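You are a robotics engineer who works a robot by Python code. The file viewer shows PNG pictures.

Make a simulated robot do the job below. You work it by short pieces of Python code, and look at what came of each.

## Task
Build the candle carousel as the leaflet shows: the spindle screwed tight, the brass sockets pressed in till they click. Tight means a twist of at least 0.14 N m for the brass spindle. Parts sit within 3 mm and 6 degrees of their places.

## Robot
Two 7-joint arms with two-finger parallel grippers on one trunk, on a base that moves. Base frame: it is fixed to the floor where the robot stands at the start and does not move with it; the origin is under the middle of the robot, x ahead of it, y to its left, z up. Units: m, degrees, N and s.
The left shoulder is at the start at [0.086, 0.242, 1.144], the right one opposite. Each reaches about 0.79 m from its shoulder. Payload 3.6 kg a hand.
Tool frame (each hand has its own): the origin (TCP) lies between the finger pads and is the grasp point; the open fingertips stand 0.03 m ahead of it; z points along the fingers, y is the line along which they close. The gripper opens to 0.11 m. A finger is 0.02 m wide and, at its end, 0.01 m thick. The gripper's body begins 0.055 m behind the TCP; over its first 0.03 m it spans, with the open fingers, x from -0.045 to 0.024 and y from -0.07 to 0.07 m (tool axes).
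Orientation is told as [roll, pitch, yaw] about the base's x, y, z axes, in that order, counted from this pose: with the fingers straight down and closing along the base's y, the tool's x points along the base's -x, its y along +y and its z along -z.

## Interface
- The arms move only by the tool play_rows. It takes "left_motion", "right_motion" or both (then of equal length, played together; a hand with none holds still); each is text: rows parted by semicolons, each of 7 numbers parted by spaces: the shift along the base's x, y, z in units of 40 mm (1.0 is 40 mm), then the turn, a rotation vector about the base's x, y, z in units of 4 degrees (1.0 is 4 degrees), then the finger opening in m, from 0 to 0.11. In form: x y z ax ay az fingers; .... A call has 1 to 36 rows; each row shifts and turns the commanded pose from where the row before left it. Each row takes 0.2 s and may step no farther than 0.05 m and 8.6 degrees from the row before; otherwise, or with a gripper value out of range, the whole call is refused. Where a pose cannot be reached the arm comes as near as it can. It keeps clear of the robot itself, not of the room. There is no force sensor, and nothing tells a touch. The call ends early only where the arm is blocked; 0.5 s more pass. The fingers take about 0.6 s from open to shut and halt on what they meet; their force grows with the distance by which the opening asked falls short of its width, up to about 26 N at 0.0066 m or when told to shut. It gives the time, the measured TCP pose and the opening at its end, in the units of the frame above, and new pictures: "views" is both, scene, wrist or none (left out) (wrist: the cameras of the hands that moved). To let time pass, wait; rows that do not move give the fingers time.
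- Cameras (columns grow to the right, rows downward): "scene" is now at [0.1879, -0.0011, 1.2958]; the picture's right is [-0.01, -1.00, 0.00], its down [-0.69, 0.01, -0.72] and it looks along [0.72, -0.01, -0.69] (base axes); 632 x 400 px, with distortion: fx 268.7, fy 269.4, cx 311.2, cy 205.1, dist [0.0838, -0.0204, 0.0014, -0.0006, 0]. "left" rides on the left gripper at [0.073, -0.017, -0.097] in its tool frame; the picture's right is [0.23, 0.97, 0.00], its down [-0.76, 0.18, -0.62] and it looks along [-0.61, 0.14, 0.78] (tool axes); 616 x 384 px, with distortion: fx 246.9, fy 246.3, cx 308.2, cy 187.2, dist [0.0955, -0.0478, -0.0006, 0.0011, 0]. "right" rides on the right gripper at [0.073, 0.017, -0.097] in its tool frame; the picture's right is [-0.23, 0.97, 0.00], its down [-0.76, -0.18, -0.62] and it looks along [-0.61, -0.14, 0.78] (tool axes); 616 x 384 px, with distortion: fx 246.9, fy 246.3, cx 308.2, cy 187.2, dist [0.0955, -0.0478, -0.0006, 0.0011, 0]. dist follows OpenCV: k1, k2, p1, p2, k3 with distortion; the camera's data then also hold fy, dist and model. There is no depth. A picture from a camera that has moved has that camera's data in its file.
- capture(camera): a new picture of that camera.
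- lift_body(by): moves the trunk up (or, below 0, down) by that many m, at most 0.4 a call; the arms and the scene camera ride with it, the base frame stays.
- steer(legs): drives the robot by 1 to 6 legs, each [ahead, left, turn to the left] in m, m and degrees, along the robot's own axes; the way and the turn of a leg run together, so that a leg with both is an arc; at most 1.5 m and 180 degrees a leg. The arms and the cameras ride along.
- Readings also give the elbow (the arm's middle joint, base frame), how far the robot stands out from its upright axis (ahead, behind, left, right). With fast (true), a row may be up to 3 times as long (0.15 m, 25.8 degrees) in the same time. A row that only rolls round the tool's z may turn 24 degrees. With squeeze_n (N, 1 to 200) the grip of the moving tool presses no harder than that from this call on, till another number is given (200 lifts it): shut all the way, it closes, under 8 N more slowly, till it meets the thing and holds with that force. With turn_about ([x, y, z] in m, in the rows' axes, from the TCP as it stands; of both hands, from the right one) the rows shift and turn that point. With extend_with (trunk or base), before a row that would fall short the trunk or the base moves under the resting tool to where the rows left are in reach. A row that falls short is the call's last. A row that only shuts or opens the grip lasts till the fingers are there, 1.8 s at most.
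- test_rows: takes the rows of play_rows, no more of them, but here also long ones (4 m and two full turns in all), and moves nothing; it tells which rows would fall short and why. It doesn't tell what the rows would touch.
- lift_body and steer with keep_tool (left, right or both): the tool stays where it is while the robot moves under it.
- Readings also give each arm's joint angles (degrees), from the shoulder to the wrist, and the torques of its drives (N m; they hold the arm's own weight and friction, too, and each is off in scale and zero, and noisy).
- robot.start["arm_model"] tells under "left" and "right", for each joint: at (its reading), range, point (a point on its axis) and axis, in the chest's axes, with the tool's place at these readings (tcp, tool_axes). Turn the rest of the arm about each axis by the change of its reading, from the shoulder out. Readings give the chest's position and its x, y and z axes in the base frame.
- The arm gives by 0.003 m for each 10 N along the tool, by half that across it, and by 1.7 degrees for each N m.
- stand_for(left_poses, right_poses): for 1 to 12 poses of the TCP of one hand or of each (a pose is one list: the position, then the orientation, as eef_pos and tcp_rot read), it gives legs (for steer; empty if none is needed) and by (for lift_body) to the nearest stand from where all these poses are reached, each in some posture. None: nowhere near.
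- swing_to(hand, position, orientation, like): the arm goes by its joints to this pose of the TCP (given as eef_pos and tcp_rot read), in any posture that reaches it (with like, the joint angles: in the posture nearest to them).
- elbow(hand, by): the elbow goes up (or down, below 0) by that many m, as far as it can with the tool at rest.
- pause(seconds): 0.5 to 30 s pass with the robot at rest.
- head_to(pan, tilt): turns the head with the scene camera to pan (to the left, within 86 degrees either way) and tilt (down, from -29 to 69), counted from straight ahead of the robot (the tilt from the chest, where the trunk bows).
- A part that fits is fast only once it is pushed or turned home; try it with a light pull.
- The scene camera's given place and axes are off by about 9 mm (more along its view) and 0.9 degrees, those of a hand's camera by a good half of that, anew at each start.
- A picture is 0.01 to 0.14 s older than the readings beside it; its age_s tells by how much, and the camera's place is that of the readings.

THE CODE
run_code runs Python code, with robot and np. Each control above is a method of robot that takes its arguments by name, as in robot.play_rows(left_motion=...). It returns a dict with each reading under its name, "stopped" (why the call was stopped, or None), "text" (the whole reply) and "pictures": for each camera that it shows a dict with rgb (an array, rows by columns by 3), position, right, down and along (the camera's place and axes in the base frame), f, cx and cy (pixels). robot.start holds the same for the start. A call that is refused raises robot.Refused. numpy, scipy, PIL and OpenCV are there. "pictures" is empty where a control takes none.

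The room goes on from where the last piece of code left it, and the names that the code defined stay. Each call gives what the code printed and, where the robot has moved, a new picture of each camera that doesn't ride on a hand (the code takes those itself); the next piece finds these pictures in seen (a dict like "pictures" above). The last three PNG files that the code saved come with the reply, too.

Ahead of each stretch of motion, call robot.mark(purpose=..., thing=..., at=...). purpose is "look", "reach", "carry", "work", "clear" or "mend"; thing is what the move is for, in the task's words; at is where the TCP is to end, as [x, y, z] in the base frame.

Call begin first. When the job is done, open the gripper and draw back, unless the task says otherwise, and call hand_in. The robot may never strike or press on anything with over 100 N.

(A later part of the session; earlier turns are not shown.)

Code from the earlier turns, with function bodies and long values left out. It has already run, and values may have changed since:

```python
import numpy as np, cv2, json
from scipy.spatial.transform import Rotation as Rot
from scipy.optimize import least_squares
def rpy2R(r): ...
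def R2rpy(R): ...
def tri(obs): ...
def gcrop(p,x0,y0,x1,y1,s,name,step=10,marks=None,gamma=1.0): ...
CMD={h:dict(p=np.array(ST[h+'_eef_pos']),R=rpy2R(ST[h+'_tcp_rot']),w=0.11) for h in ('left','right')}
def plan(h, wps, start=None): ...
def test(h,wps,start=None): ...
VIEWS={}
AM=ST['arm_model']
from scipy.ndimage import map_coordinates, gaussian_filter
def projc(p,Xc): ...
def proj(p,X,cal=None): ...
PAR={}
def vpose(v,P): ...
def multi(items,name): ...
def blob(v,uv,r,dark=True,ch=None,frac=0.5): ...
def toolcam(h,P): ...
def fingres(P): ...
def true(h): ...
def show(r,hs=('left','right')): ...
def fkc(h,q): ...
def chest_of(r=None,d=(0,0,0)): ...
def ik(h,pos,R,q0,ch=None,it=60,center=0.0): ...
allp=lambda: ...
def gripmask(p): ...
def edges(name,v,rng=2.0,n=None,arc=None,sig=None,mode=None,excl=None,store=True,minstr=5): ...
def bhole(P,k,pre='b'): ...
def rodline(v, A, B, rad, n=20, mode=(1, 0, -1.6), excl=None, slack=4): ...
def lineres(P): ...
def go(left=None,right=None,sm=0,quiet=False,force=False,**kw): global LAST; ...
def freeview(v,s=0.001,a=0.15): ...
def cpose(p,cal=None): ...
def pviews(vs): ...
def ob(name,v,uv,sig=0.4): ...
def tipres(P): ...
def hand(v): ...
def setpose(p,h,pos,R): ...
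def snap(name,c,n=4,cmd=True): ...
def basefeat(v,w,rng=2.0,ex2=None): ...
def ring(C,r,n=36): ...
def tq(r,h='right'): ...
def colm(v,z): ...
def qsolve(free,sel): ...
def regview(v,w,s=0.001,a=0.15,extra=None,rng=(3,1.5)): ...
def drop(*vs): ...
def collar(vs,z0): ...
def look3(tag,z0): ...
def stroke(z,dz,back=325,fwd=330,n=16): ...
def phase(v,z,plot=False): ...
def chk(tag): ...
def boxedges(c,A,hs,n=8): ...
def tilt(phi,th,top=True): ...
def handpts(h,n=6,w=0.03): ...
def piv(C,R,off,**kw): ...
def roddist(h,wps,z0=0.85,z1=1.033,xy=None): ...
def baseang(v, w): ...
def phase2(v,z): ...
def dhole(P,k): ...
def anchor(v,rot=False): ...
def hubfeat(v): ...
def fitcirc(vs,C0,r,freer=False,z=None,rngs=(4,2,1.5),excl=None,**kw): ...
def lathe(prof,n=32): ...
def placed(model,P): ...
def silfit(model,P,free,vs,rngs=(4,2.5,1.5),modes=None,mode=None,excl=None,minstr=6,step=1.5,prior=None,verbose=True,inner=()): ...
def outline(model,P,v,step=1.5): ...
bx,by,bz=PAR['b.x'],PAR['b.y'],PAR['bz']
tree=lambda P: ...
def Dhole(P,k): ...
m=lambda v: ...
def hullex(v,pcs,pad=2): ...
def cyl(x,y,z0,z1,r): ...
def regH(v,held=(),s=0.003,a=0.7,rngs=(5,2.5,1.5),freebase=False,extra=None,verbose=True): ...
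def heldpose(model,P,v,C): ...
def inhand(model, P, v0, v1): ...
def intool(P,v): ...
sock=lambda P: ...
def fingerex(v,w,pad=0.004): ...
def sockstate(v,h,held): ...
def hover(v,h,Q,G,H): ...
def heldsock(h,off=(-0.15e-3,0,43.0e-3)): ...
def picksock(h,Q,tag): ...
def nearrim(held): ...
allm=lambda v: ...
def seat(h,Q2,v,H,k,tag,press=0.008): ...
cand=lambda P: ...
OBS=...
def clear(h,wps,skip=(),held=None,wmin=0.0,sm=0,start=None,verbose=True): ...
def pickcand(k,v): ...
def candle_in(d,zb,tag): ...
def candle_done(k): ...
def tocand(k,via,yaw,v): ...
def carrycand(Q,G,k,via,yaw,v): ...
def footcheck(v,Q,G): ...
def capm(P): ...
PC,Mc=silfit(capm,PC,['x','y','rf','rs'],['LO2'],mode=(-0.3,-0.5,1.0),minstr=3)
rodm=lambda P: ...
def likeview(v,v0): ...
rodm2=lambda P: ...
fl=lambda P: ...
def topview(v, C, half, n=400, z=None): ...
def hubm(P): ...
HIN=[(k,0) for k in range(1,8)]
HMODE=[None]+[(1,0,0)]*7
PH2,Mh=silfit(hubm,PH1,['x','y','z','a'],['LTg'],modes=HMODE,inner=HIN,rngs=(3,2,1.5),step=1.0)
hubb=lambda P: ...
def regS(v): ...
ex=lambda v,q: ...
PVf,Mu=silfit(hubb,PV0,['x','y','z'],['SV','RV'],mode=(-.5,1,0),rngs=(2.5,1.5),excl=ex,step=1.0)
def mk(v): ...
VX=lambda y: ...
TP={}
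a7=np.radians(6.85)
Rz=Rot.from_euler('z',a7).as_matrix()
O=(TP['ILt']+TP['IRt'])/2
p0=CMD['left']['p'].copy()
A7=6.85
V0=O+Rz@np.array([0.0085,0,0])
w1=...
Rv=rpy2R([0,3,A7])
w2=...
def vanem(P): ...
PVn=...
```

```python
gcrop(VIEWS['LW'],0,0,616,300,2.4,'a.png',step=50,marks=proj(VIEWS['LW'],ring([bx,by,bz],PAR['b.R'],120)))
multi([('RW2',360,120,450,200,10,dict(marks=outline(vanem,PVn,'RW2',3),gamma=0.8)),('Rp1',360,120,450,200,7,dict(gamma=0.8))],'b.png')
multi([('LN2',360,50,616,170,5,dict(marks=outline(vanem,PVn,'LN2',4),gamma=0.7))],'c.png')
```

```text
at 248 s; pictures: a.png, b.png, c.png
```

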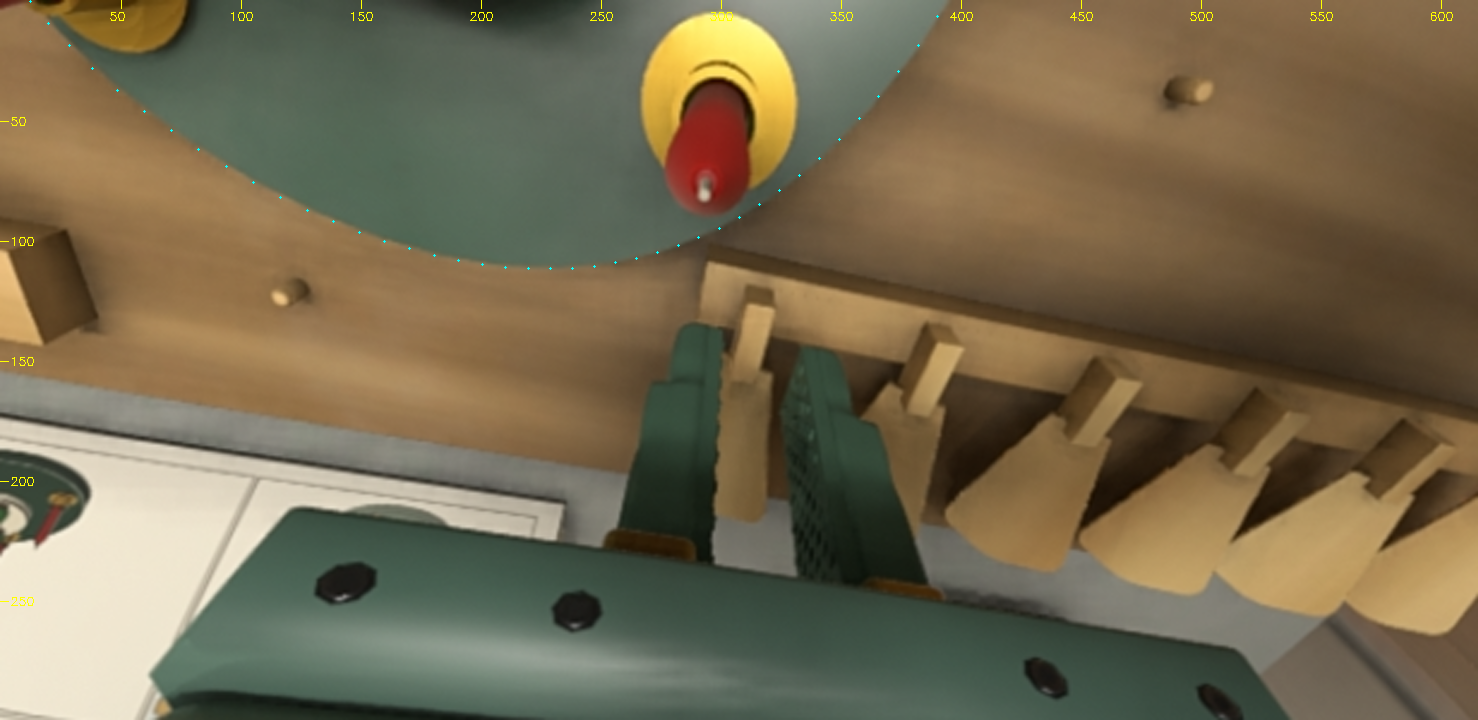

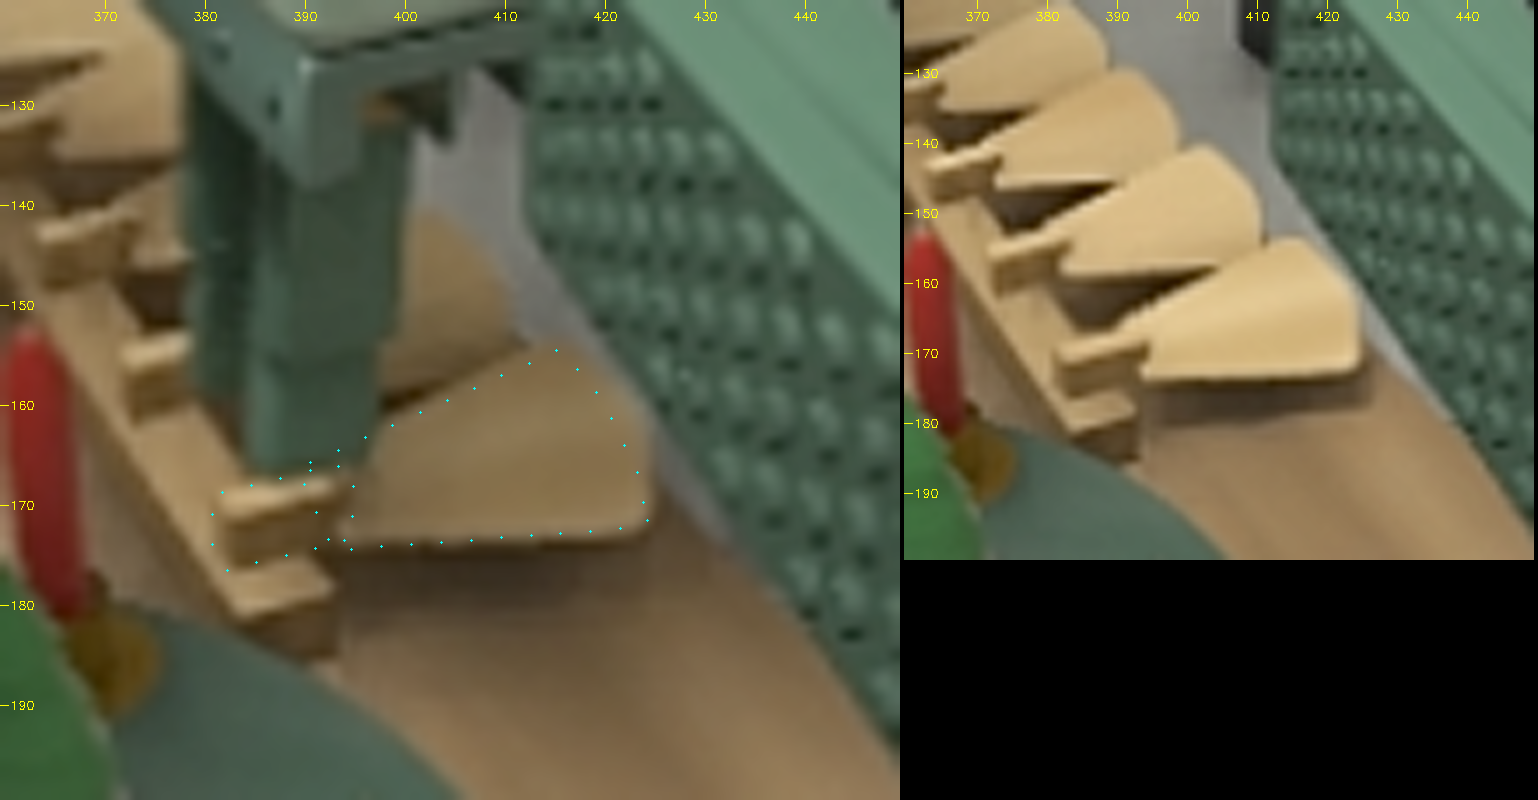

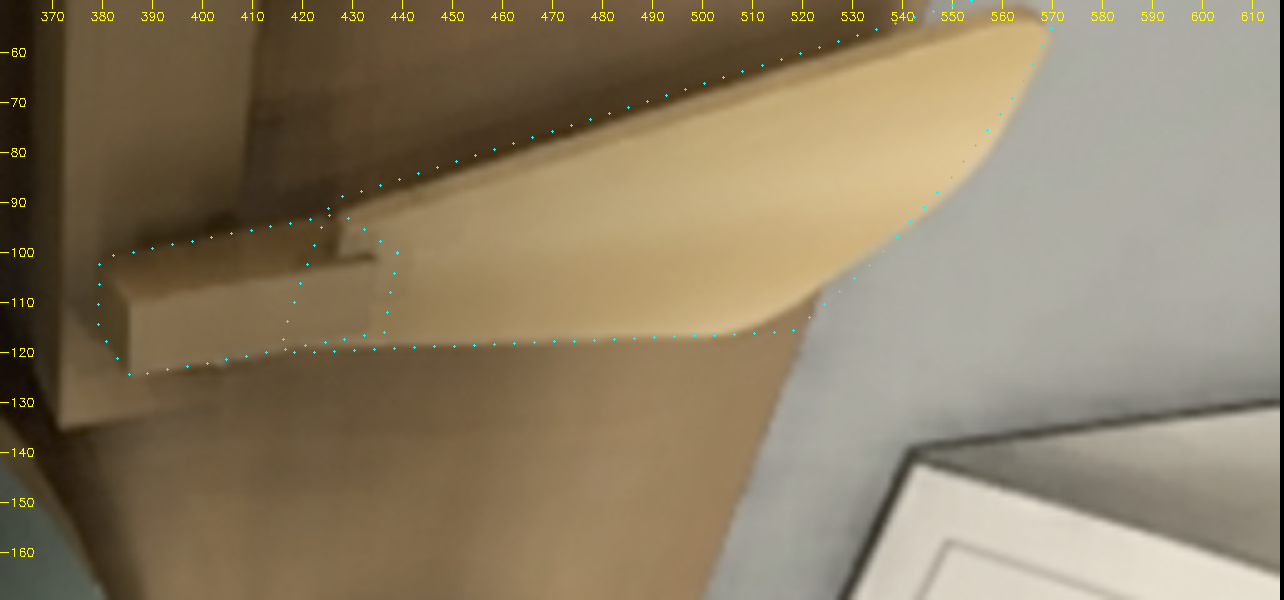

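```python
from scipy.spatial import ConvexHull
def hulledges(V):
    H=ConvexHull(V); E={}
    for f,(s,nb) in enumerate(zip(H.simplices,H.neighbors)):
        for k in range(3):
            g=nb[k]
            if g>f and H.equations[f,:3]@H.equations[g,:3]<0.99999:
                i,j=np.delete(s,k); E[(i,j)]=(H.equations[f],H.equations[g])
    return E,np.unique(H.equations.round(9),axis=0)
def blocked(o,X,eq,eps):
    d=X-o; den=d@eq[:,:3].T; num=-(eq[:,:3]@o+eq[:,3]+eps)
    with np.errstate(divide='ignore',invalid='ignore'): t=num/den
    tin=np.where(den<0,t,-np.inf).max(1); tout=np.where(den>0,t,np.inf).min(1)
    return (tin<tout)&(tin<1)&(tout>0)
def qcam(v,Q):
    o,R=vpose(v,PAR)
    if v+'.x' in Q:
        dR=Rot.from_rotvec([Q[v+'.rx'],Q[v+'.ry'],Q[v+'.rz']]).as_matrix(); c=o if VIEWS[v]['cam']=='scene' else hand(v)[0]
        o=c+dR@(o-c)+np.array([Q[v+'.x'],Q[v+'.y'],Q[v+'.z']]); R=dR@R
    return o,R
def samples(pcs,v,Q,step,occ=(),excl=None):
    # visible edge samples of convex pieces: (piece,i,j,f), pixel, normal
    p=VIEWS[v]; o,R=qcam(v,Q); HE=[hulledges(V) for V in pcs]; rows=[]
    for k,(V,(E,eq)) in enumerate(zip(pcs,HE)):
        C=(V-o)@R
        if C[:,2].min()<0.01: continue
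        u=projc(p,C)
        for (i,j),(e1,e2) in E.items():
            m=(V[i]+V[j])/2; dv=(o-m)/np.linalg.norm(o-m); a,b=e1[:3]@dv,e2[:3]@dv
            if max(a,b)<=0 or (min(a,b)>0 and e1[:3]@e2[:3]>0.8): continue
            L=np.linalg.norm(u[j]-u[i])
            if L>2000: continue
            n=int(L/step+np.random.RandomState(i*7+j).rand())
            for f in (np.arange(n)+0.5)/max(n,1):
                if e1[:3]@e2[:3]<0.8 or True: rows.append((k,i,j,f))
    if not rows: return np.zeros((0,4)),np.zeros((0,2)),np.zeros((0,2))
    rows=np.array(rows); off=np.cumsum([0]+[len(V) for V in pcs]); A=np.concatenate(pcs); I=off[rows[:,0].astype(int)]+rows[:,1].astype(int); J=off[rows[:,0].astype(int)]+rows[:,2].astype(int)
    X=A[I]*(1-rows[:,3:])+A[J]*rows[:,3:]; ok=np.ones(len(X),bool)
    for k,(E,eq) in enumerate(HE): ok&=~(blocked(o,X,eq,0.0001)&(rows[:,0]!=k))
    for V in occ: ok&=~blocked(o,X,ConvexHull(V).equations,-0.0008)
    C=(X-o)@R; ok&=np.hypot(C[:,0],C[:,1])<1.45*C[:,2]
    q=projc(p,C); T=projc(p,(X+(A[J]-A[I])*1e-3-o)@R)-q; T/=np.linalg.norm(T,axis=1)[:,None]+1e-12; N=np.c_[T[:,1],-T[:,0]]
    ok&=(q[:,0]>4)&(q[:,0]<p['rgb'].shape[1]-5)&(q[:,1]>4)&(q[:,1]<p['rgb'].shape[0]-5)
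    e1=fingerex(v,p.get('w',0.11),pad=0.001)
    for i in np.where(ok)[0]:
        if (e1 and e1(q[i])) or (excl and excl(v,q[i],int(rows[i,0]),X[i])): ok[i]=False
    return np.c_[rows[:,0],I,J,rows[:,3]][ok],q[ok],N[ok]
def pfit(world,Q,free,vs,rngs=(3,2,1.5),prior=None,step=1.5,minstr=7,occ=None,excl=None,sig=0.6,verbose=True):
    Q=dict(Q); M={}; prior=dict(prior or {})
    for g in rngs:
        pcs=world(Q); obs=[]
        for v in vs:
            p=VIEWS[v]
            if '_f' not in p: p['_f']=p['rgb'].astype(np.float32)
            rows,q,N=samples(pcs,v,Q,step,occ=(occ or {}).get(v,()),excl=excl)
            if len(q)<3: continue
            # leave out samples with another model edge close by
            D=q[:,None]-q[None]; dn=np.abs((D*N[:,None]).sum(2)); dt=np.abs(D[...,0]*N[:,None,1]-D[...,1]*N[:,None,0])
            near=((dt<step*0.7)&(dn>0.5)&(dn<2.2)).any(1)
            s=np.arange(-g-0.6,g+0.61,0.1); xy=q[:,None]+s[None,:,None]*N[:,None]; Tn=np.c_[N[:,1],-N[:,0]][:,None]
            pr=sum(np.stack([map_coordinates(p['_f'][...,c],[(xy+t*Tn)[...,1],(xy+t*Tn)[...,0]],order=1) for c in range(3)],2) for t in(-0.6,0,0.6))/3
            gm=np.linalg.norm(pr[:,10:]-pr[:,:-10],axis=2); ss=s[5:-5]; gm=gaussian_filter(gm,(0,2),mode='nearest'); a=gm.argmax(1); mx=gm.max(1)
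            ok=(a>0)&(a<len(ss)-1)&(mx>minstr)&~near
            w=np.clip(gm-0.7*mx[:,None],0,None)*(np.abs(np.arange(len(ss))[None]-a[:,None])<=8); d=(w@ss)/(w.sum(1)+1e-9)
            m=q+N*d[:,None]; obs.append((v,rows[ok],N[ok],m[ok])); M[v]=m[ok]
        x0=np.array([Q[k] for k in free]); base={v:qcam(v,Q) for v in vs}
        def res(x,sep=False):
            U=dict(Q); U.update(zip(free,x0+x*1e-3)); A=np.concatenate(world(U)); out=[]
            for v,rw,N,m in obs:
                o,R=qcam(v,U) if v+'.x' in U else base[v]; X=A[rw[:,1].astype(int)]*(1-rw[:,3:])+A[rw[:,2].astype(int)]*rw[:,3:]
                out.append(((projc(VIEWS[v],(X-o)@R)-m)*N).sum(1))
            if sep: return out
            e=np.concatenate(out); e=np.sign(e)*0.5*np.sqrt(np.log1p((e/0.5)**2))/sig
            return np.concatenate([e,x*0.005,np.array([(U[k]-m)/sg for k,(m,sg) in prior.items() if k in free])])
        sol=least_squares(res,np.zeros(len(free)),diff_step=None); rs=res(sol.x,True); Q.update(zip(free,map(float,x0+sol.x*1e-3)))
    sd=dict(zip(free,np.sqrt(np.diag(np.linalg.pinv(sol.jac.T@sol.jac)))*1e-3))
    isang=lambda k:k.split('.')[-1] in('a','rx','ry','rz','sl')
    if verbose:
        print('  '.join(f"{k}={np.degrees(Q[k]):.1f}°±{np.degrees(sd[k]):.1f}" if isang(k) else f"{k}={Q[k]*1000:.1f}±{sd[k]*1000:.1f}" for k in free))
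        print({o[0]:(len(e),round(float(1.48*np.median(np.abs(e))),2)) for o,e in zip(obs,rs) if len(e)})
    return Q,M
def marks(world,Q,v,step=3,occ=()): return samples(world(Q),v,Q,step,occ=occ)[1]
def sub(Q,n): return {k[len(n)+1:]:x for k,x in Q.items() if k.startswith(n+'.')}
def put(Q,n,P): Q.update({n+'.'+k:x for k,x in P.items()})
def place2(pcs,P):
    # pose with pitch and roll about the thing's own axes
    R=Rot.from_euler('ZYX',[P['a'],P.get('ry',0),P.get('rx',0)]).as_matrix(); t=np.array([P['x'],P['y'],P['z']]); return [V@R.T+t for V in pcs]
def vshape(S):
    b=S['bw']; blk=np.array([[x,y,z] for x in(0,S['bl']) for y in(-b,b) for z in(-S['bh'],0)])
    s=S['sl']; pl=[(S['x0'],-S['w0']),(S['x0'],S['w0'])]+[(S['x1']+S['c']*(1-f*f),S['w1']*f) for f in(1,0.66,0.33,0,-0.33,-0.66,-1)]
    return [blk,np.array([[x,u*np.cos(s)-t*np.sin(s),S['zb']+u*np.sin(s)+t*np.cos(s)] for x,u in pl for t in(-S['t'],S['t'])])]
def rackp(P): return place2([np.array([[x,y,z] for x in(0,P['w']) for y in(0,P['L']) for z in(0,-P['h'])])],P)
Q={}; put(Q,'s',dict(bw=0.0039,bl=0.0235,bh=0.012,sl=np.radians(25),x0=0.0195,w0=0.0088,x1=0.073,c=0.005,w1=0.019,zb=-0.0062,t=0.0013))
put(Q,'r',dict(x=0.6183,y=0.0693,z=0.828,a=a7,w=0.018,L=0.305,h=0.0175))
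for k in range(6):
    X=O+Rz@np.array([0,0.055*k,0]); put(Q,f'v{k}',dict(x=X[0],y=X[1],z=X[2],a=a7,rx=0,ry=np.radians(3)))
def Wrack(Q,ks=range(6)):
    sh=vshape(sub(Q,'s')); return rackp(sub(Q,'r'))+sum([place2(sh,sub(Q,f'v{k}')) for k in ks],[])
gcrop(VIEWS['LW'],270,80,616,270,4,'a.png',step=20,marks=marks(Wrack,Q,'LW'))
```

```text
at 248 s; pictures: a.png
```

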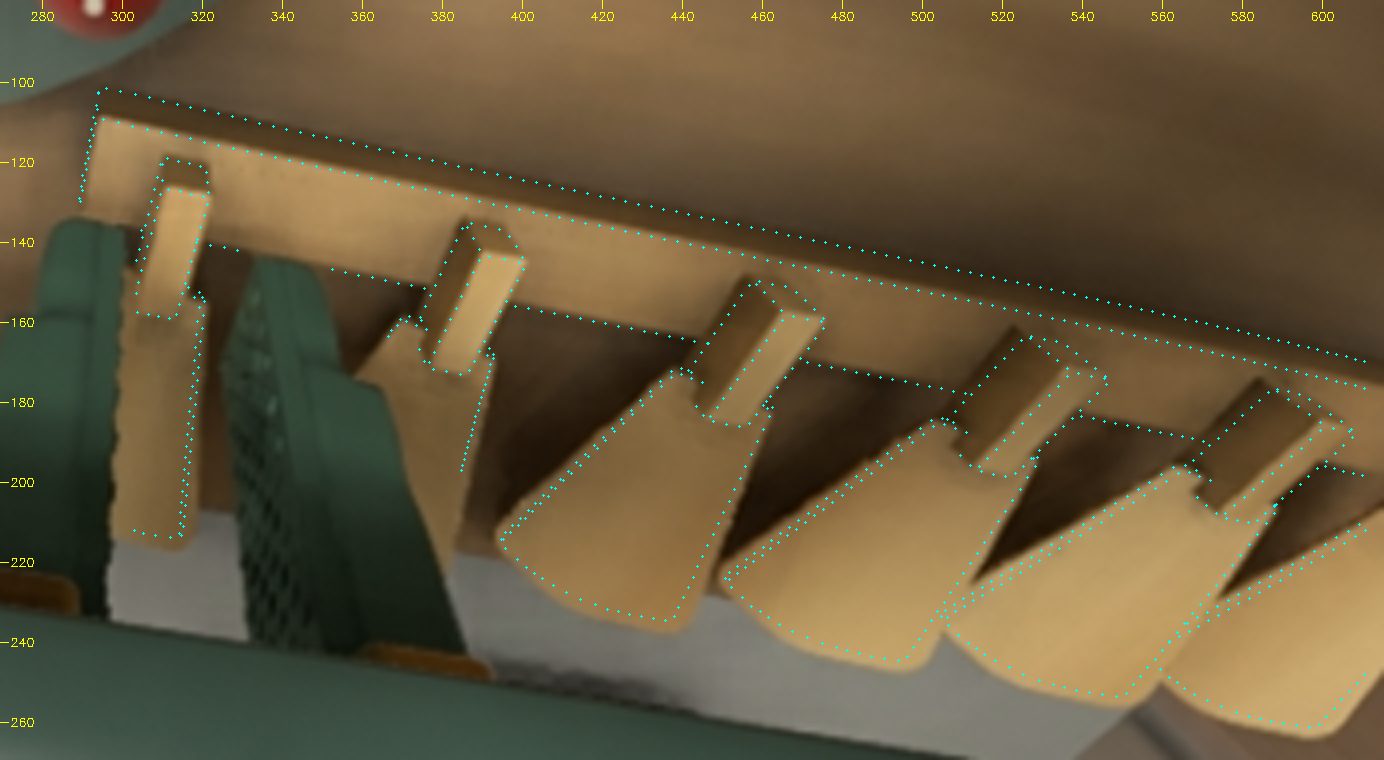

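```python
BASEP=np.concatenate([ring([bx,by,z],PAR['b.R'],97)[:-1] if np.allclose(ring([0,0,0],1,97)[0],ring([0,0,0],1,97)[-1]) else ring([bx,by,z],PAR['b.R'],97) for z in (bz,0.8105)])
def vpose_k(Q,k):
    r=sub(Q,'r'); Rr=Rot.from_euler('z',r['a']).as_matrix()
    X=np.array([r['x'],r['y'],r['z']])+Rr@np.array([Q['g.dx'],Q['g.y0']+Q['g.dy']*k,Q['g.dz']])
    return dict(x=X[0],y=X[1],z=X[2],a=r['a']+Q['g.a'],rx=Q['g.rx'],ry=Q['g.ry'])
def Wg(Q):
    sh=vshape(sub(Q,'s')); return rackp(sub(Q,'r'))+sum([place2(sh,vpose_k(Q,k)) for k in range(6)],[])+[BASEP]
put(Q,'g',dict(dx=0.0042,y0=0.016,dy=0.0546,dz=0.0138,a=0,rx=0,ry=np.radians(2)))
vs=['LW','LN2','RZ2','Rj2','Rp1','LP','LO2','Lu','Lx']; pri={'g.rx':(0,0.02),'g.a':(0,0.02)}; fr=[]
for v in vs:
    s_,a_=(0.002,0.3) if v in('LW','LP','LO2','Lu','Lx') else (0.0007,0.2)
    for c in('x','y','z','rx','ry','rz'): Q[f'{v}.{c}']=0.; pri[f'{v}.{c}']=(0,s_ if len(c)==1 else np.radians(a_)); fr.append(f'{v}.{c}')
def exg(v,q,k,X):
    if k==13: return X[2]<bz-0.001 or v not in('LW',) or (v=='LW' and 270<q[0]<325) or q[0]<70
    if v=='Lu' and (292<q[0]<336 and q[1]<175 or 378<q[0]<412 and q[1]<157 or q[0]>425): return True
    if v=='Lx' and 290<q[0]<340 and q[1]<178: return True
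    if v=='Rp1' and 355<q[0]<372 and q[1]>148: return True
    return False
Q['r.L']=0.305
import time; t0=time.time()
Q1,M=pfit(Wg,Q,['r.x','r.y','r.z','r.a','r.w','r.L','r.h']+['g.'+k for k in sub(Q,'g')]+['s.'+k for k in sub(Q,'s')]+fr,vs,rngs=(3.5,2.5,1.5),prior=pri,excl=exg,step=2.5)
print(time.time()-t0)
gcrop(VIEWS['LW'],270,80,616,270,4,'a.png',step=20,marks=marks(Wg,Q1,'LW'))
multi([('LN2',360,40,590,150,4,dict(marks=marks(Wg,Q1,'LN2',4),gamma=0.7)),('Rj2',490,0,616,110,4,dict(marks=marks(Wg,Q1,'Rj2',4),gamma=0.7))],'b.png')
```

```text
r.x=618.4±0.2  r.y=69.6±0.2  r.z=826.9±0.5  r.a=7.1°±0.1  r.w=18.3±0.1  r.L=305.4±0.8  r.h=18.1±0.1  g.dx=4.2±0.1  g.y0=15.9±0.1  g.dy=54.2±0.1  g.dz=14.6±0.1  g.a=-0.3°±0.1  g.rx=0.1°±0.2  g.ry=2.5°±0.1  s.bw=3.9±0.0  s.bl=23.8±0.1  s.bh=13.9±0.1  s.sl=29.4°±0.2  s.x0=20.0±0.1  s.w0=9.6±0.1  s.x1=73.0±0.3  s.c=8.1±0.2  s.w1=21.7±0.1  s.zb=-4.9±0.1  s.t=0.0±0.0  LW.x=0.2±0.2  LW.y=-0.2±0.2  LW.z=0.1±0.3  LW.rx=-0.2°±0.0  LW.ry=-0.1°±0.1  LW.rz=0.0°±0.1  LN2.x=1.8±0.3  LN2.y=0.7±0.3  LN2.z=-0.2±0.5  LN2.rx=0.2°±0.1  LN2.ry=-0.1°±0.2  LN2.rz=-0.3°±0.1  RZ2.x=0.7±0.3  RZ2.y=-0.0±0.3  RZ2.z=-1.0±0.6  RZ2.rx=0.3°±0.2  RZ2.ry=0.1°±0.2  RZ2.rz=0.1°±0.1  Rj2.x=-1.0±0.3  Rj2.y=-0.1±0.4  Rj2.z=0.4±0.5  Rj2.rx=0.0°±0.2  Rj2.ry=-0.1°±0.1  Rj2.rz=-0.3°±0.1  Rp1.x=0.1±0.6  Rp1.y=0.9±0.6  Rp1.z=0.2±0.6  Rp1.rx=-0.2°±0.1  Rp1.ry=-0.1°±0.1  Rp1.rz=0.3°±0.1  LP.x=0.0±0.6  LP.y=0.2±0.7  LP.z=-1.3±0.6  LP.rx=-0.2°±0.1  LP.ry=0.3°±0.2  LP.rz=0.1°±0.1  LO2.x=-0.8±0.5  LO2.y=-0.5±0.7  LO2.z=0.2±0.5  LO2.rx=-0.3°±0.1  LO2.ry=0.2°±0.2  LO2.rz=0.1°±0.1  Lu.x=-0.5±0.5  Lu.y=2.2±0.4  Lu.z=0.4±0.4  Lu.rx=-0.2°±0.0  Lu.ry=0.5°±0.1  Lu.rz=0.4°±0.1  Lx.x=-2.6±0.6  Lx.y=2.4±0.7  Lx.z=-1.0±0.4  Lx.rx=-0.3°±0.1  Lx.ry=0.2°±0.1  Lx.rz=-0.0°±0.1
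{'LW': (983, 0.22), 'LN2': (236, 0.38), 'RZ2': (124, 0.31), 'Rj2': (194, 0.31), 'Rp1': (135, 0.21), 'LP': (230, 0.23), 'LO2': (300, 0.2), 'Lu': (570, 0.19), 'Lx': (611, 0.28)}
52.62031960487366
at 248 s; pictures: a.png, b.png
```

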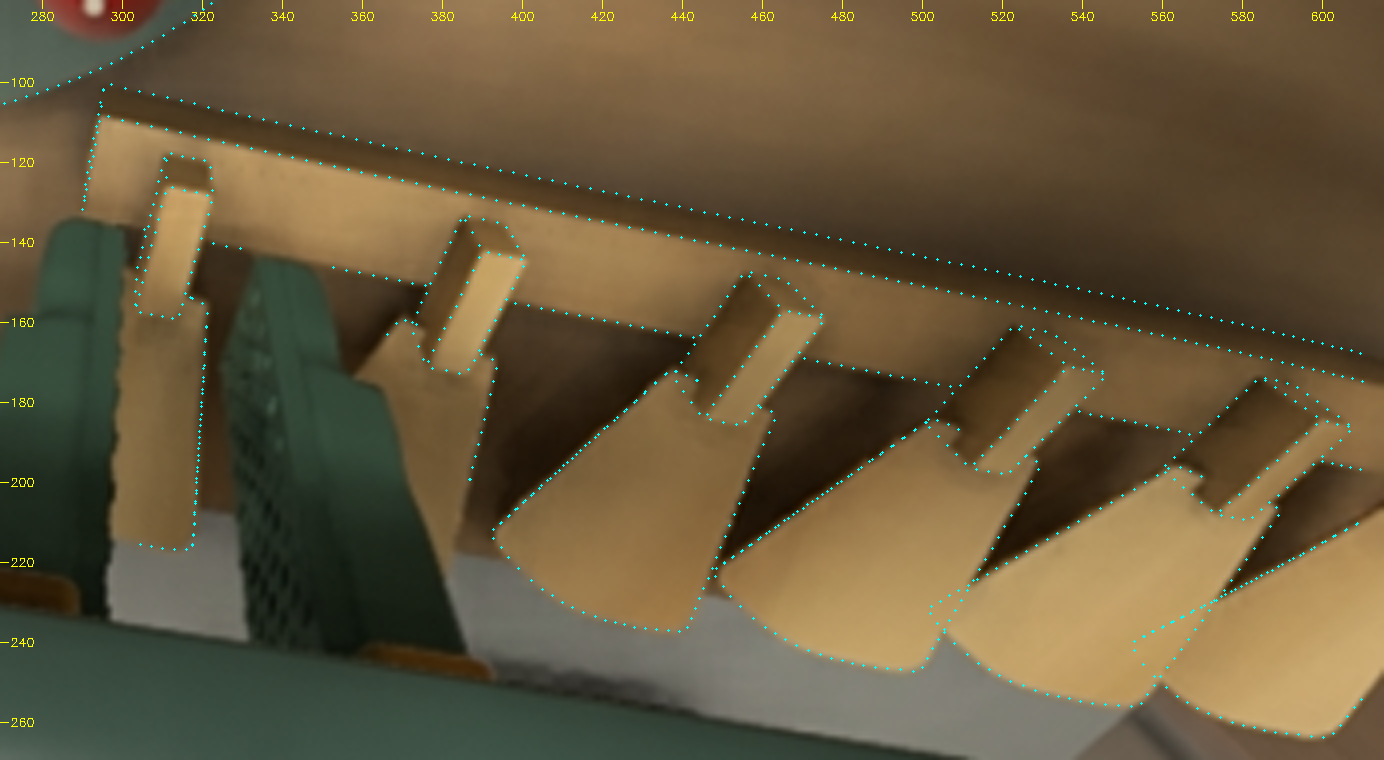

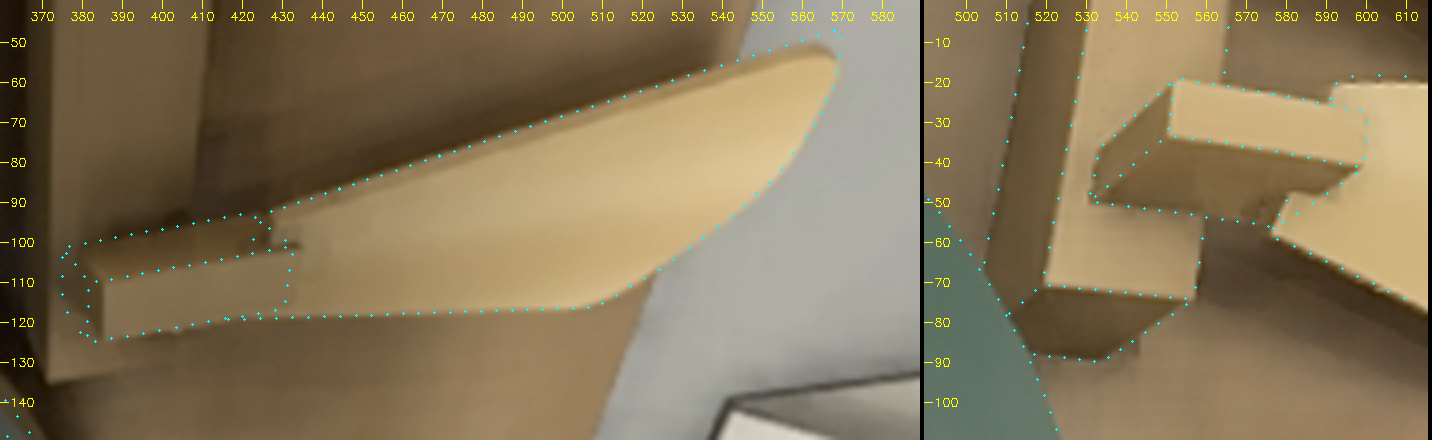

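```python
SV=sub(Q1,'s'); SV.update(t=0.0003,zb=-0.0052); QR=dict(Q1); put(QR,'s',SV)
def Rof(P): return Rot.from_euler('ZYX',[P['a'],P.get('ry',0),P.get('rx',0)]).as_matrix()
def tof(P): return np.array([P['x'],P['y'],P['z']])
RD=rpy2R([0,0,0]); FZ=0.0293
def grasp_pose(P,xc=0.008,d=0.009,lean=0.):
    # hand pose for a vane pose: middle of the fingertips at xc along the block, d under its top
    Rg=Rof(P)@rpy2R([0,lean,0]); return tof(P)+Rof(P)@np.array([xc,0,-d])-Rg@np.array([0,0,FZ]),Rg
P0=vpose_k(QR,0); P0['rx']=0; pg,Rg=grasp_pose(P0); pg-=np.array([Q1['LW.x'],Q1['LW.y'],Q1['LW.z']]); print(pg,R2rpy(Rg),CMD['left']['p'])
w=[dict(p=pg-Rg@[0,0,0.012],R=Rg,n=1),dict(p=pg,n=1)]
clear('left',w)
r=go(left=w)
snap('LX1','left',4)
def W1(Q): return rackp(sub(Q,'r'))+place2(vshape(sub(Q,'s')),sub(Q,'v'))
def rackfit(v,ks,Q0=None,kv=None,s_=0.003,rngs=(3,2,1.5)):
    # register a hand view on the rack and the vanes still in it
    U={k:x for k,x in (Q0 or QR).items() if k.split('.')[0] in('s','r','g')}; pri={}; fr=[]
    for c in('x','y','z','rx','ry','rz'): U[f'{v}.{c}']=0.; pri[f'{v}.{c}']=(0,s_ if len(c)==1 else np.radians(0.3)); fr.append(f'{v}.{c}')
    sh=vshape(sub(U,'s')); fixed=rackp(sub(U,'r'))+sum([place2(sh,vpose_k(U,k)) for k in ks],[])
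    W=lambda Q:fixed
    U,M=pfit(W,U,fr,[v],rngs=rngs,prior=pri,step=2.0); return U,W
U,W=rackfit('LX1',range(6))
gcrop(VIEWS['LX1'],260,110,440,240,7,'a.png',step=10,marks=marks(W,U,'LX1'),gamma=0.8)
```

```text
[0.6291 0.0872 0.8614] [0.     2.5056 6.7393] [0.6315 0.0869 0.8898]
clearance [('base', 7, 1), ('C0', 21, 1), ('sock0', 28, 1), ('hub', 28, 0)] of 2
t 248.7 stopped None chest [0.1184, 0.0288, 1.1514]
  left [0.6303 0.0862 0.8627] [0.15 2.8  6.72] w 0.0183 err mm [ 1.15 -0.95  1.29] deg [ 0.11  0.31 -0.03] | reading-cam [-0.2 -1.4  1.1] 
     q [96.9, -2.6, -105.6, 50.1, 127.2, -92.8, 79.4] tau [17.86, 0.06, 5.47, -0.26, 0.01, 0.09, -0.06] ["left joints allow a turn about the tool's z of: [260.0, -110.0]"]
LX1.x=0.5±0.1  LX1.y=-1.3±0.1  LX1.z=-0.2±0.2  LX1.rx=-0.2°±0.0  LX1.ry=0.3°±0.1  LX1.rz=0.1°±0.0
{'LX1': (868, 0.29)}
at 249 s; pictures: scene, a.png
```

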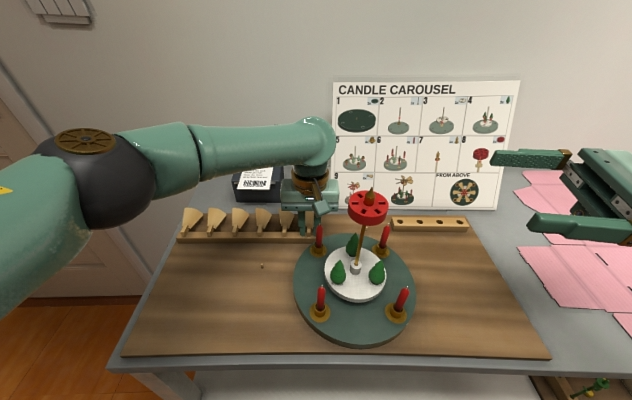

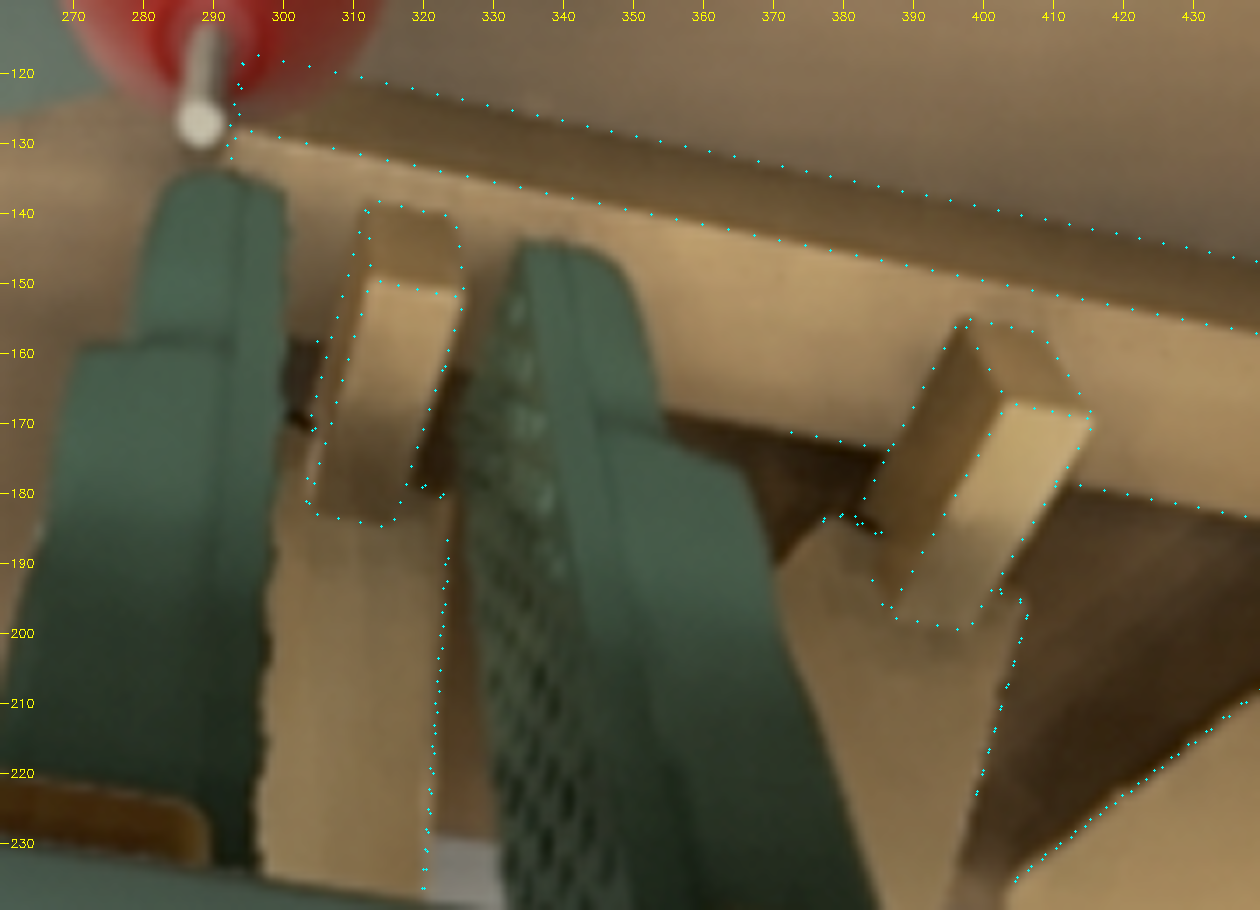

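```python
def handq(v,U):
    t,R=hand(v); dR=Rot.from_rotvec([U[v+'.rx'],U[v+'.ry'],U[v+'.rz']]).as_matrix(); return t+np.array([U[v+'.x'],U[v+'.y'],U[v+'.z']]),dR@R
t,R=handq('LX1',U); d=(tof(P0)+Rof(P0)@[0.008,0,-0.009]-t)@R; print(d.round(4))
r=go(left=[dict(dp=CMD['left']['R']@[0,d[1],0],w=0.014,n=1)],quiet=True)
r=go(left=[dict(w=0.0,n=1)],squeeze_n=12)
snap('LX1g','left',4)
U,W=rackfit('LX1g',range(6))
gcrop(VIEWS['LX1g'],260,110,440,240,7,'a.png',step=10,marks=marks(W,U,'LX1g'),gamma=0.8)
```

```text
[0.     0.0012 0.029 ]
t 250.0 stopped None chest [0.1181, 0.029, 1.1514]
  left [0.6308 0.0873 0.8653] [0.17 2.36 6.73] w 0.0073 err mm [ 1.83 -0.99  3.92] deg [ 0.19 -0.12 -0.02] | reading-cam [-1.2 -0.7 -1.4] 
     q [97.1, -2.2, -105.7, 50.8, 126.8, -92.5, 79.7] tau [17.71, -0.42, 5.41, -0.96, -0.11, 0.03, -0.04] ["left joints allow a turn about the tool's z of: [260.0, -110.0]"]
LX1g.x=0.5±0.1  LX1g.y=-1.2±0.1  LX1g.z=0.4±0.3  LX1g.rx=-0.1°±0.1  LX1g.ry=-0.1°±0.1  LX1g.rz=0.1°±0.0
{'LX1g': (802, 0.27)}
at 250 s; pictures: scene, a.png
```

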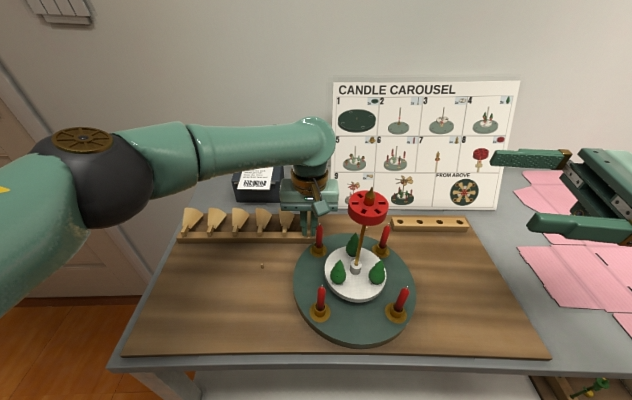

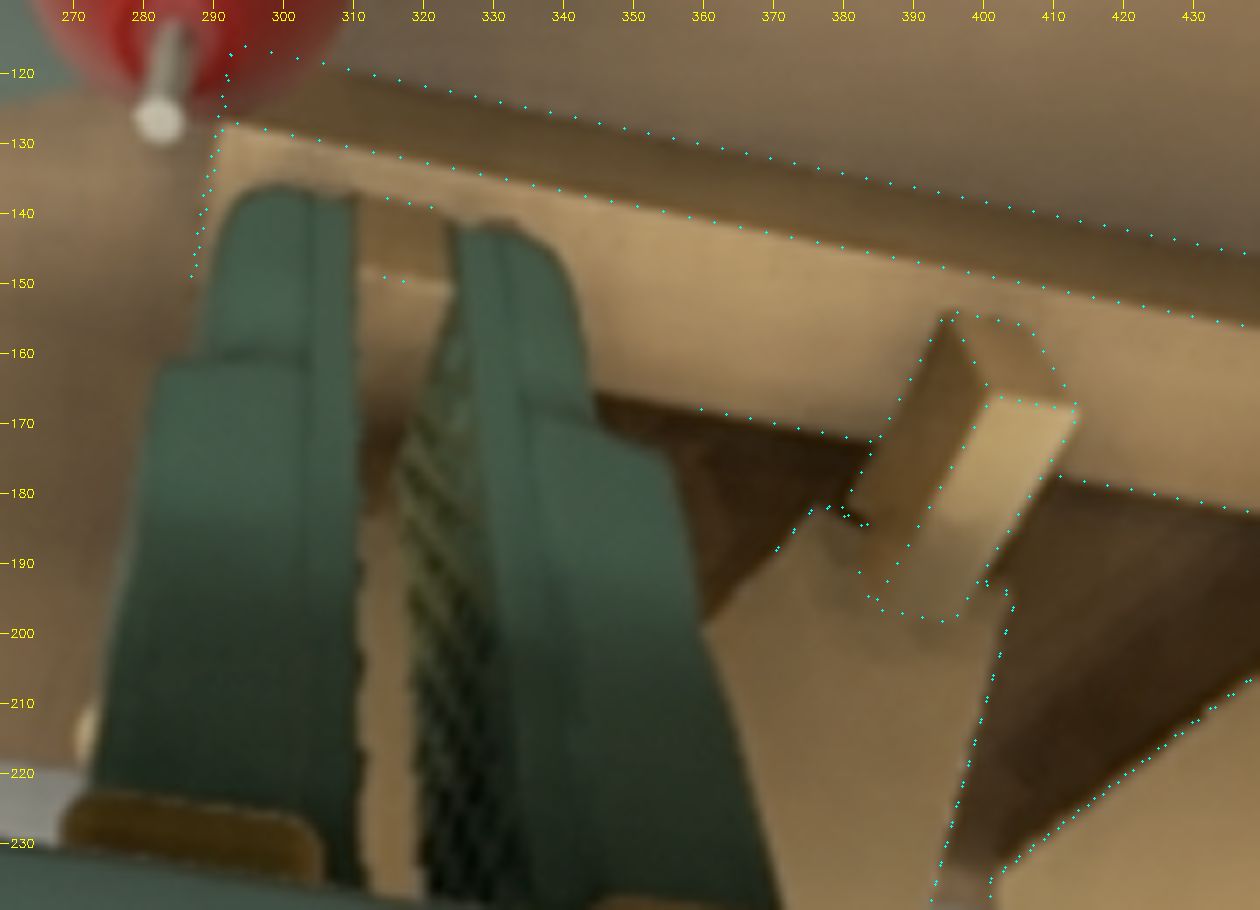

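```python
PHs=dict(PH2,x=PVf['x'],y=PVf['y'],z=PVf['z'],a=np.radians(37.7),rx=0,ry=0)
def capocc(P): return placed(capm,dict(PC,x=P['x'],y=P['y'],z=P['z']-0.0213,rx=P.get('rx',0),ry=P.get('ry',0)))[1:]
def exhub(P,vs,more=()):
    top=[np.concatenate([ring([P['x'],P['y'],P['z']+z],r,16) for z,r in((0,0.0068),(0.016,0.0068),(0.031,0.002))])]
    E={v:hullex(v,top+list(more),1.0) for v in vs}; return lambda v,q:E[v](q)
PHs,Mh=silfit(hubm,PHs,['x','y','z','a','rx','ry'],['SW2','RW2'],modes=HMODE,inner=HIN,rngs=(2,1.5),step=1.0,excl=exhub(PHs,['SW2','RW2']))
multi([('SW2',340,180,395,230,12,dict(marks=outline(hubm,PHs,'SW2',2),gamma=0.7)),('RW2',290,85,350,145,10,dict(marks=outline(hubm,PHs,'RW2',2),gamma=0.7))],'a.png')
lim=np.array(AM['left']['range']); print(lim.tolist())
for al in (37.7,-22.3,-82.3,-142.3,-202.3,-262.3):
    for lean in (-22,0,22):
        Pv=dict(x=bx+0.0135*np.cos(np.radians(al)),y=by+0.0135*np.sin(np.radians(al)),z=1.0404+0.025,a=np.radians(al))
        p,R=grasp_pose(Pv,0.01,0.005,lean); q0=np.array([118,-4.5,-91,73,144,-112,68+al+40])
        q,e=ik('left',p,R,q0,center=3.0); print(al,lean,q.round(),round(e,4),'margin',np.minimum(q-lim[:,0],lim[:,1]-q).min().round())
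```

```text
{'x': 0.5267, 'y': -0.0116, 'z': 1.027, 'a': np.float64(37.7), 'rx': np.float64(0.7), 'ry': np.float64(0.1)} {'SW2': (192, 0.11, 0.37), 'RW2': (186, -0.02, 0.44)}
[[-66.0, 170.0], [-23.0, 147.0], [-147.0, 147.0], [2.0, 144.0], [-164.0, 164.0], [-164.0, 164.0], [-172.0, 172.0]]
37.7 -22 [ 131.  -10. -102.   78.  138. -109.  149.] 0.0 margin 13.0
37.7 0 [ 121.   -4.  -93.   68.  148. -114.  141.] 0.0 margin 16.0
37.7 22 [ 110.   -4.  -82.   55.  160. -125.  139.] 0.0 margin 4.0
-22.3 -22 [ 117.    2.  -86.   91.  118. -100.   92.] 0.0 margin 25.0
-22.3 0 [ 116.   -9.  -85.   62.  145. -122.   86.] 0.0 margin 14.0
-22.3 22 [ 114.  -23.  -62.    4.  164. -164.  120.] 0.1544 margin 0.0
-82.3 -22 [107.   5. -77.  85. 129. -99.  23.] 0.0 margin 28.0
-82.3 0 [ 116.  -10.  -85.   65.  145. -122.   30.] 0.0 margin 13.0
-82.3 22 [ 119.  -23.  -94.   37.  164. -155.   42.] 0.0766 margin 0.0
-142.3 -22 [ 107.   -4.  -77.   65.  156. -124.  -32.] 0.0 margin 8.0
-142.3 0 [ 118.   -7.  -86.   74.  146. -119.  -27.] 0.0 margin 16.0
-142.3 22 [ 126.  -13.  -94.   80.  138. -119.  -18.] 0.0 margin 10.0
-202.3 -22 [ 118.  -16.  -92.   46.  164. -152.  -79.] 0.1031 margin 0.0
-202.3 0 [ 118.   -2.  -87.   79.  146. -118.  -87.] 0.0 margin 18.0
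-202.3 22 [ 119.    7.  -87.  103.  119. -100.  -80.] 0.0 margin 30.0
-262.3 -22 [ 122.  -18.  -97.   56.  164. -145. -140.] 0.0092 margin 0.0
-262.3 0 [ 112.   -1.  -79.   77.  145. -128. -143.] 0.0 margin 19.0
-262.3 22 [  98.   11.  -66.   93.  128. -113. -150.] 0.0 margin 22.0
at 250 s; pictures: a.png
```

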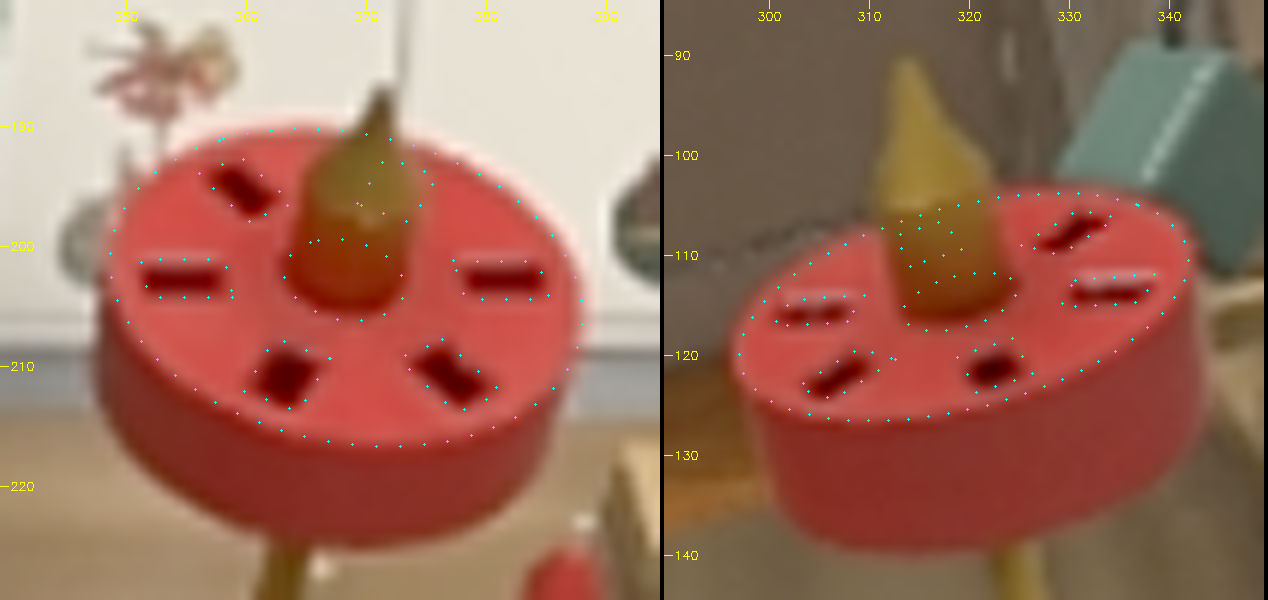

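```python
def relpose(P,G):
    t,R=G; return R.T@(tof(P)-t),R.T@Rof(P)
def frompose(t,R):
    a,ry,rx=Rot.from_matrix(R).as_euler('ZYX'); return dict(x=t[0],y=t[1],z=t[2],a=a,ry=ry,rx=rx)
def heldpose(rel,G): return frompose(G[0]+G[1]@rel[0],G[1]@rel[1])
def handfor(rel,t,R):
    Rh=R@rel[1].T; return t-Rh@rel[0],Rh
REL=relpose(P0,handq('LX1g',U)); print(REL[0].round(4),np.degrees(Rot.from_matrix(RD.T@REL[1]).as_rotvec()).round(2))
# the grip centres the block and squares it to the pads
REL=(np.array([REL[0][0],0,REL[0][2]]),RD.T.copy())
RI=0.0135; PEG=dict(x0=0.001,x1=0.0093,w=0.0024,L=0.016)
def pegshape(S=None):
    S=S or PEG; return [np.array([[x,y,z] for x in(S['x0'],S['x1']) for y in(-S['w'],S['w']) for z in(-0.0139,-0.0139-S['L'])])]
def slotpose(Ph,al,up=0.):
    # pose of a vane seated in the slot nearest to azimuth al, raised by up
    k=np.round((np.radians(al)-Ph['a'])/(np.pi/3)); Rh=Rot.from_rotvec([Ph.get('rx',0),Ph.get('ry',0),0]).as_matrix()@Rot.from_euler('z',Ph['a']+k*np.pi/3).as_matrix()
    return tof(Ph)+Rh@np.array([RI,0,0.0139+up]),Rh
PH0=dict(PHs,rx=0,ry=0,z=1.0267)
ph,Rh=handfor(REL,*slotpose(PH0,-22.3,0.024)); ph=ph+np.array([-0.001,0.0018,-0.001]); print(ph,R2rpy(Rh))
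up=-CMD['left']['R'][:,2]
w=[dict(dp=up*0.008,n=1),dict(dp=up*0.016,n=1),dict(p=[0.633,0.096,0.94]),dict(p=[0.632,0.10,1.03]),dict(p=[0.61,0.07,1.105],R=rpy2R([0,1,-5])),dict(p=ph+[0.008,0.008,0.016],R=Rh),dict(p=ph,n=1)]
def heldpts(rel): return np.concatenate([rel[0]+V@rel[1].T for V in vshape(SV)+pegshape(dict(PEG,L=0.018))])
clear('left',w,held=heldpts(REL),skip=('base',),sm=1); test('left',w)
robot.mark(purpose='carry',thing='vane',at=(ph-[0,0,0.024]).round(4).tolist())
r=go(left=w,sm=1)
def snap3(n):
    snap('L'+n,'left',4); snap('S'+n,'scene',4); snap('R'+n,'right',4); likeview('R'+n,'Rp1'); regS('S'+n)
snap3('y1')
def Wv(Q): return place2(vshape(sub(Q,'s'))+pegshape(sub(Q,'p')),sub(Q,'v'))
Qv={}; put(Qv,'s',SV); put(Qv,'p',PEG); put(Qv,'v',heldpose(REL,hand('Ly1')))
multi([('Ly1',265,60,365,200,6,dict(marks=np.r_[marks(Wv,Qv,'Ly1'),outline(hubm,PH0,'Ly1',3)],gamma=0.8)),('Ry1',290,50,410,140,8,dict(marks=marks(Wv,Qv,'Ry1'),gamma=0.8))],'a.png')
multi([('Sy1',340,130,440,230,8,dict(marks=marks(Wv,Qv,'Sy1'),gamma=0.8))],'b.png')
```

```text
[ 0.0082 -0.0001  0.0206] [ 0.13  0.08 -0.11]
[ 0.5458 -0.0181  1.0842] [  0.       0.     -22.3115]
clearance [('cap', 4, 13), ('hub', 5, 13), ('rod', 10, 13), ('C0', 23, 0)] of 14
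14 rows: every row is in reach
t 253.2 stopped None chest [0.1206, 0.0269, 1.1473]
  left [ 0.5461 -0.0188  1.0868] [ -0.1   -0.18 -22.24] w 0.0073 err mm [ 0.32 -0.7   2.61] deg [-0.16 -0.12  0.07] | reading-cam [ 0.6 -0.5 -1.3] 
     q [121.9, -8.4, -94.4, 64.1, 149.2, -112.9, 80.1] tau [15.51, 3.58, 6.63, -1.75, 0.07, 0.04, 0.01] ["left joints allow a turn about the tool's z of: [290.0, -100.0]"]
Sy1 [-0.7  0.2 -0.5] [ 0.01 -0.   -0.04]
at 253 s; pictures: scene, a.png, b.png
```

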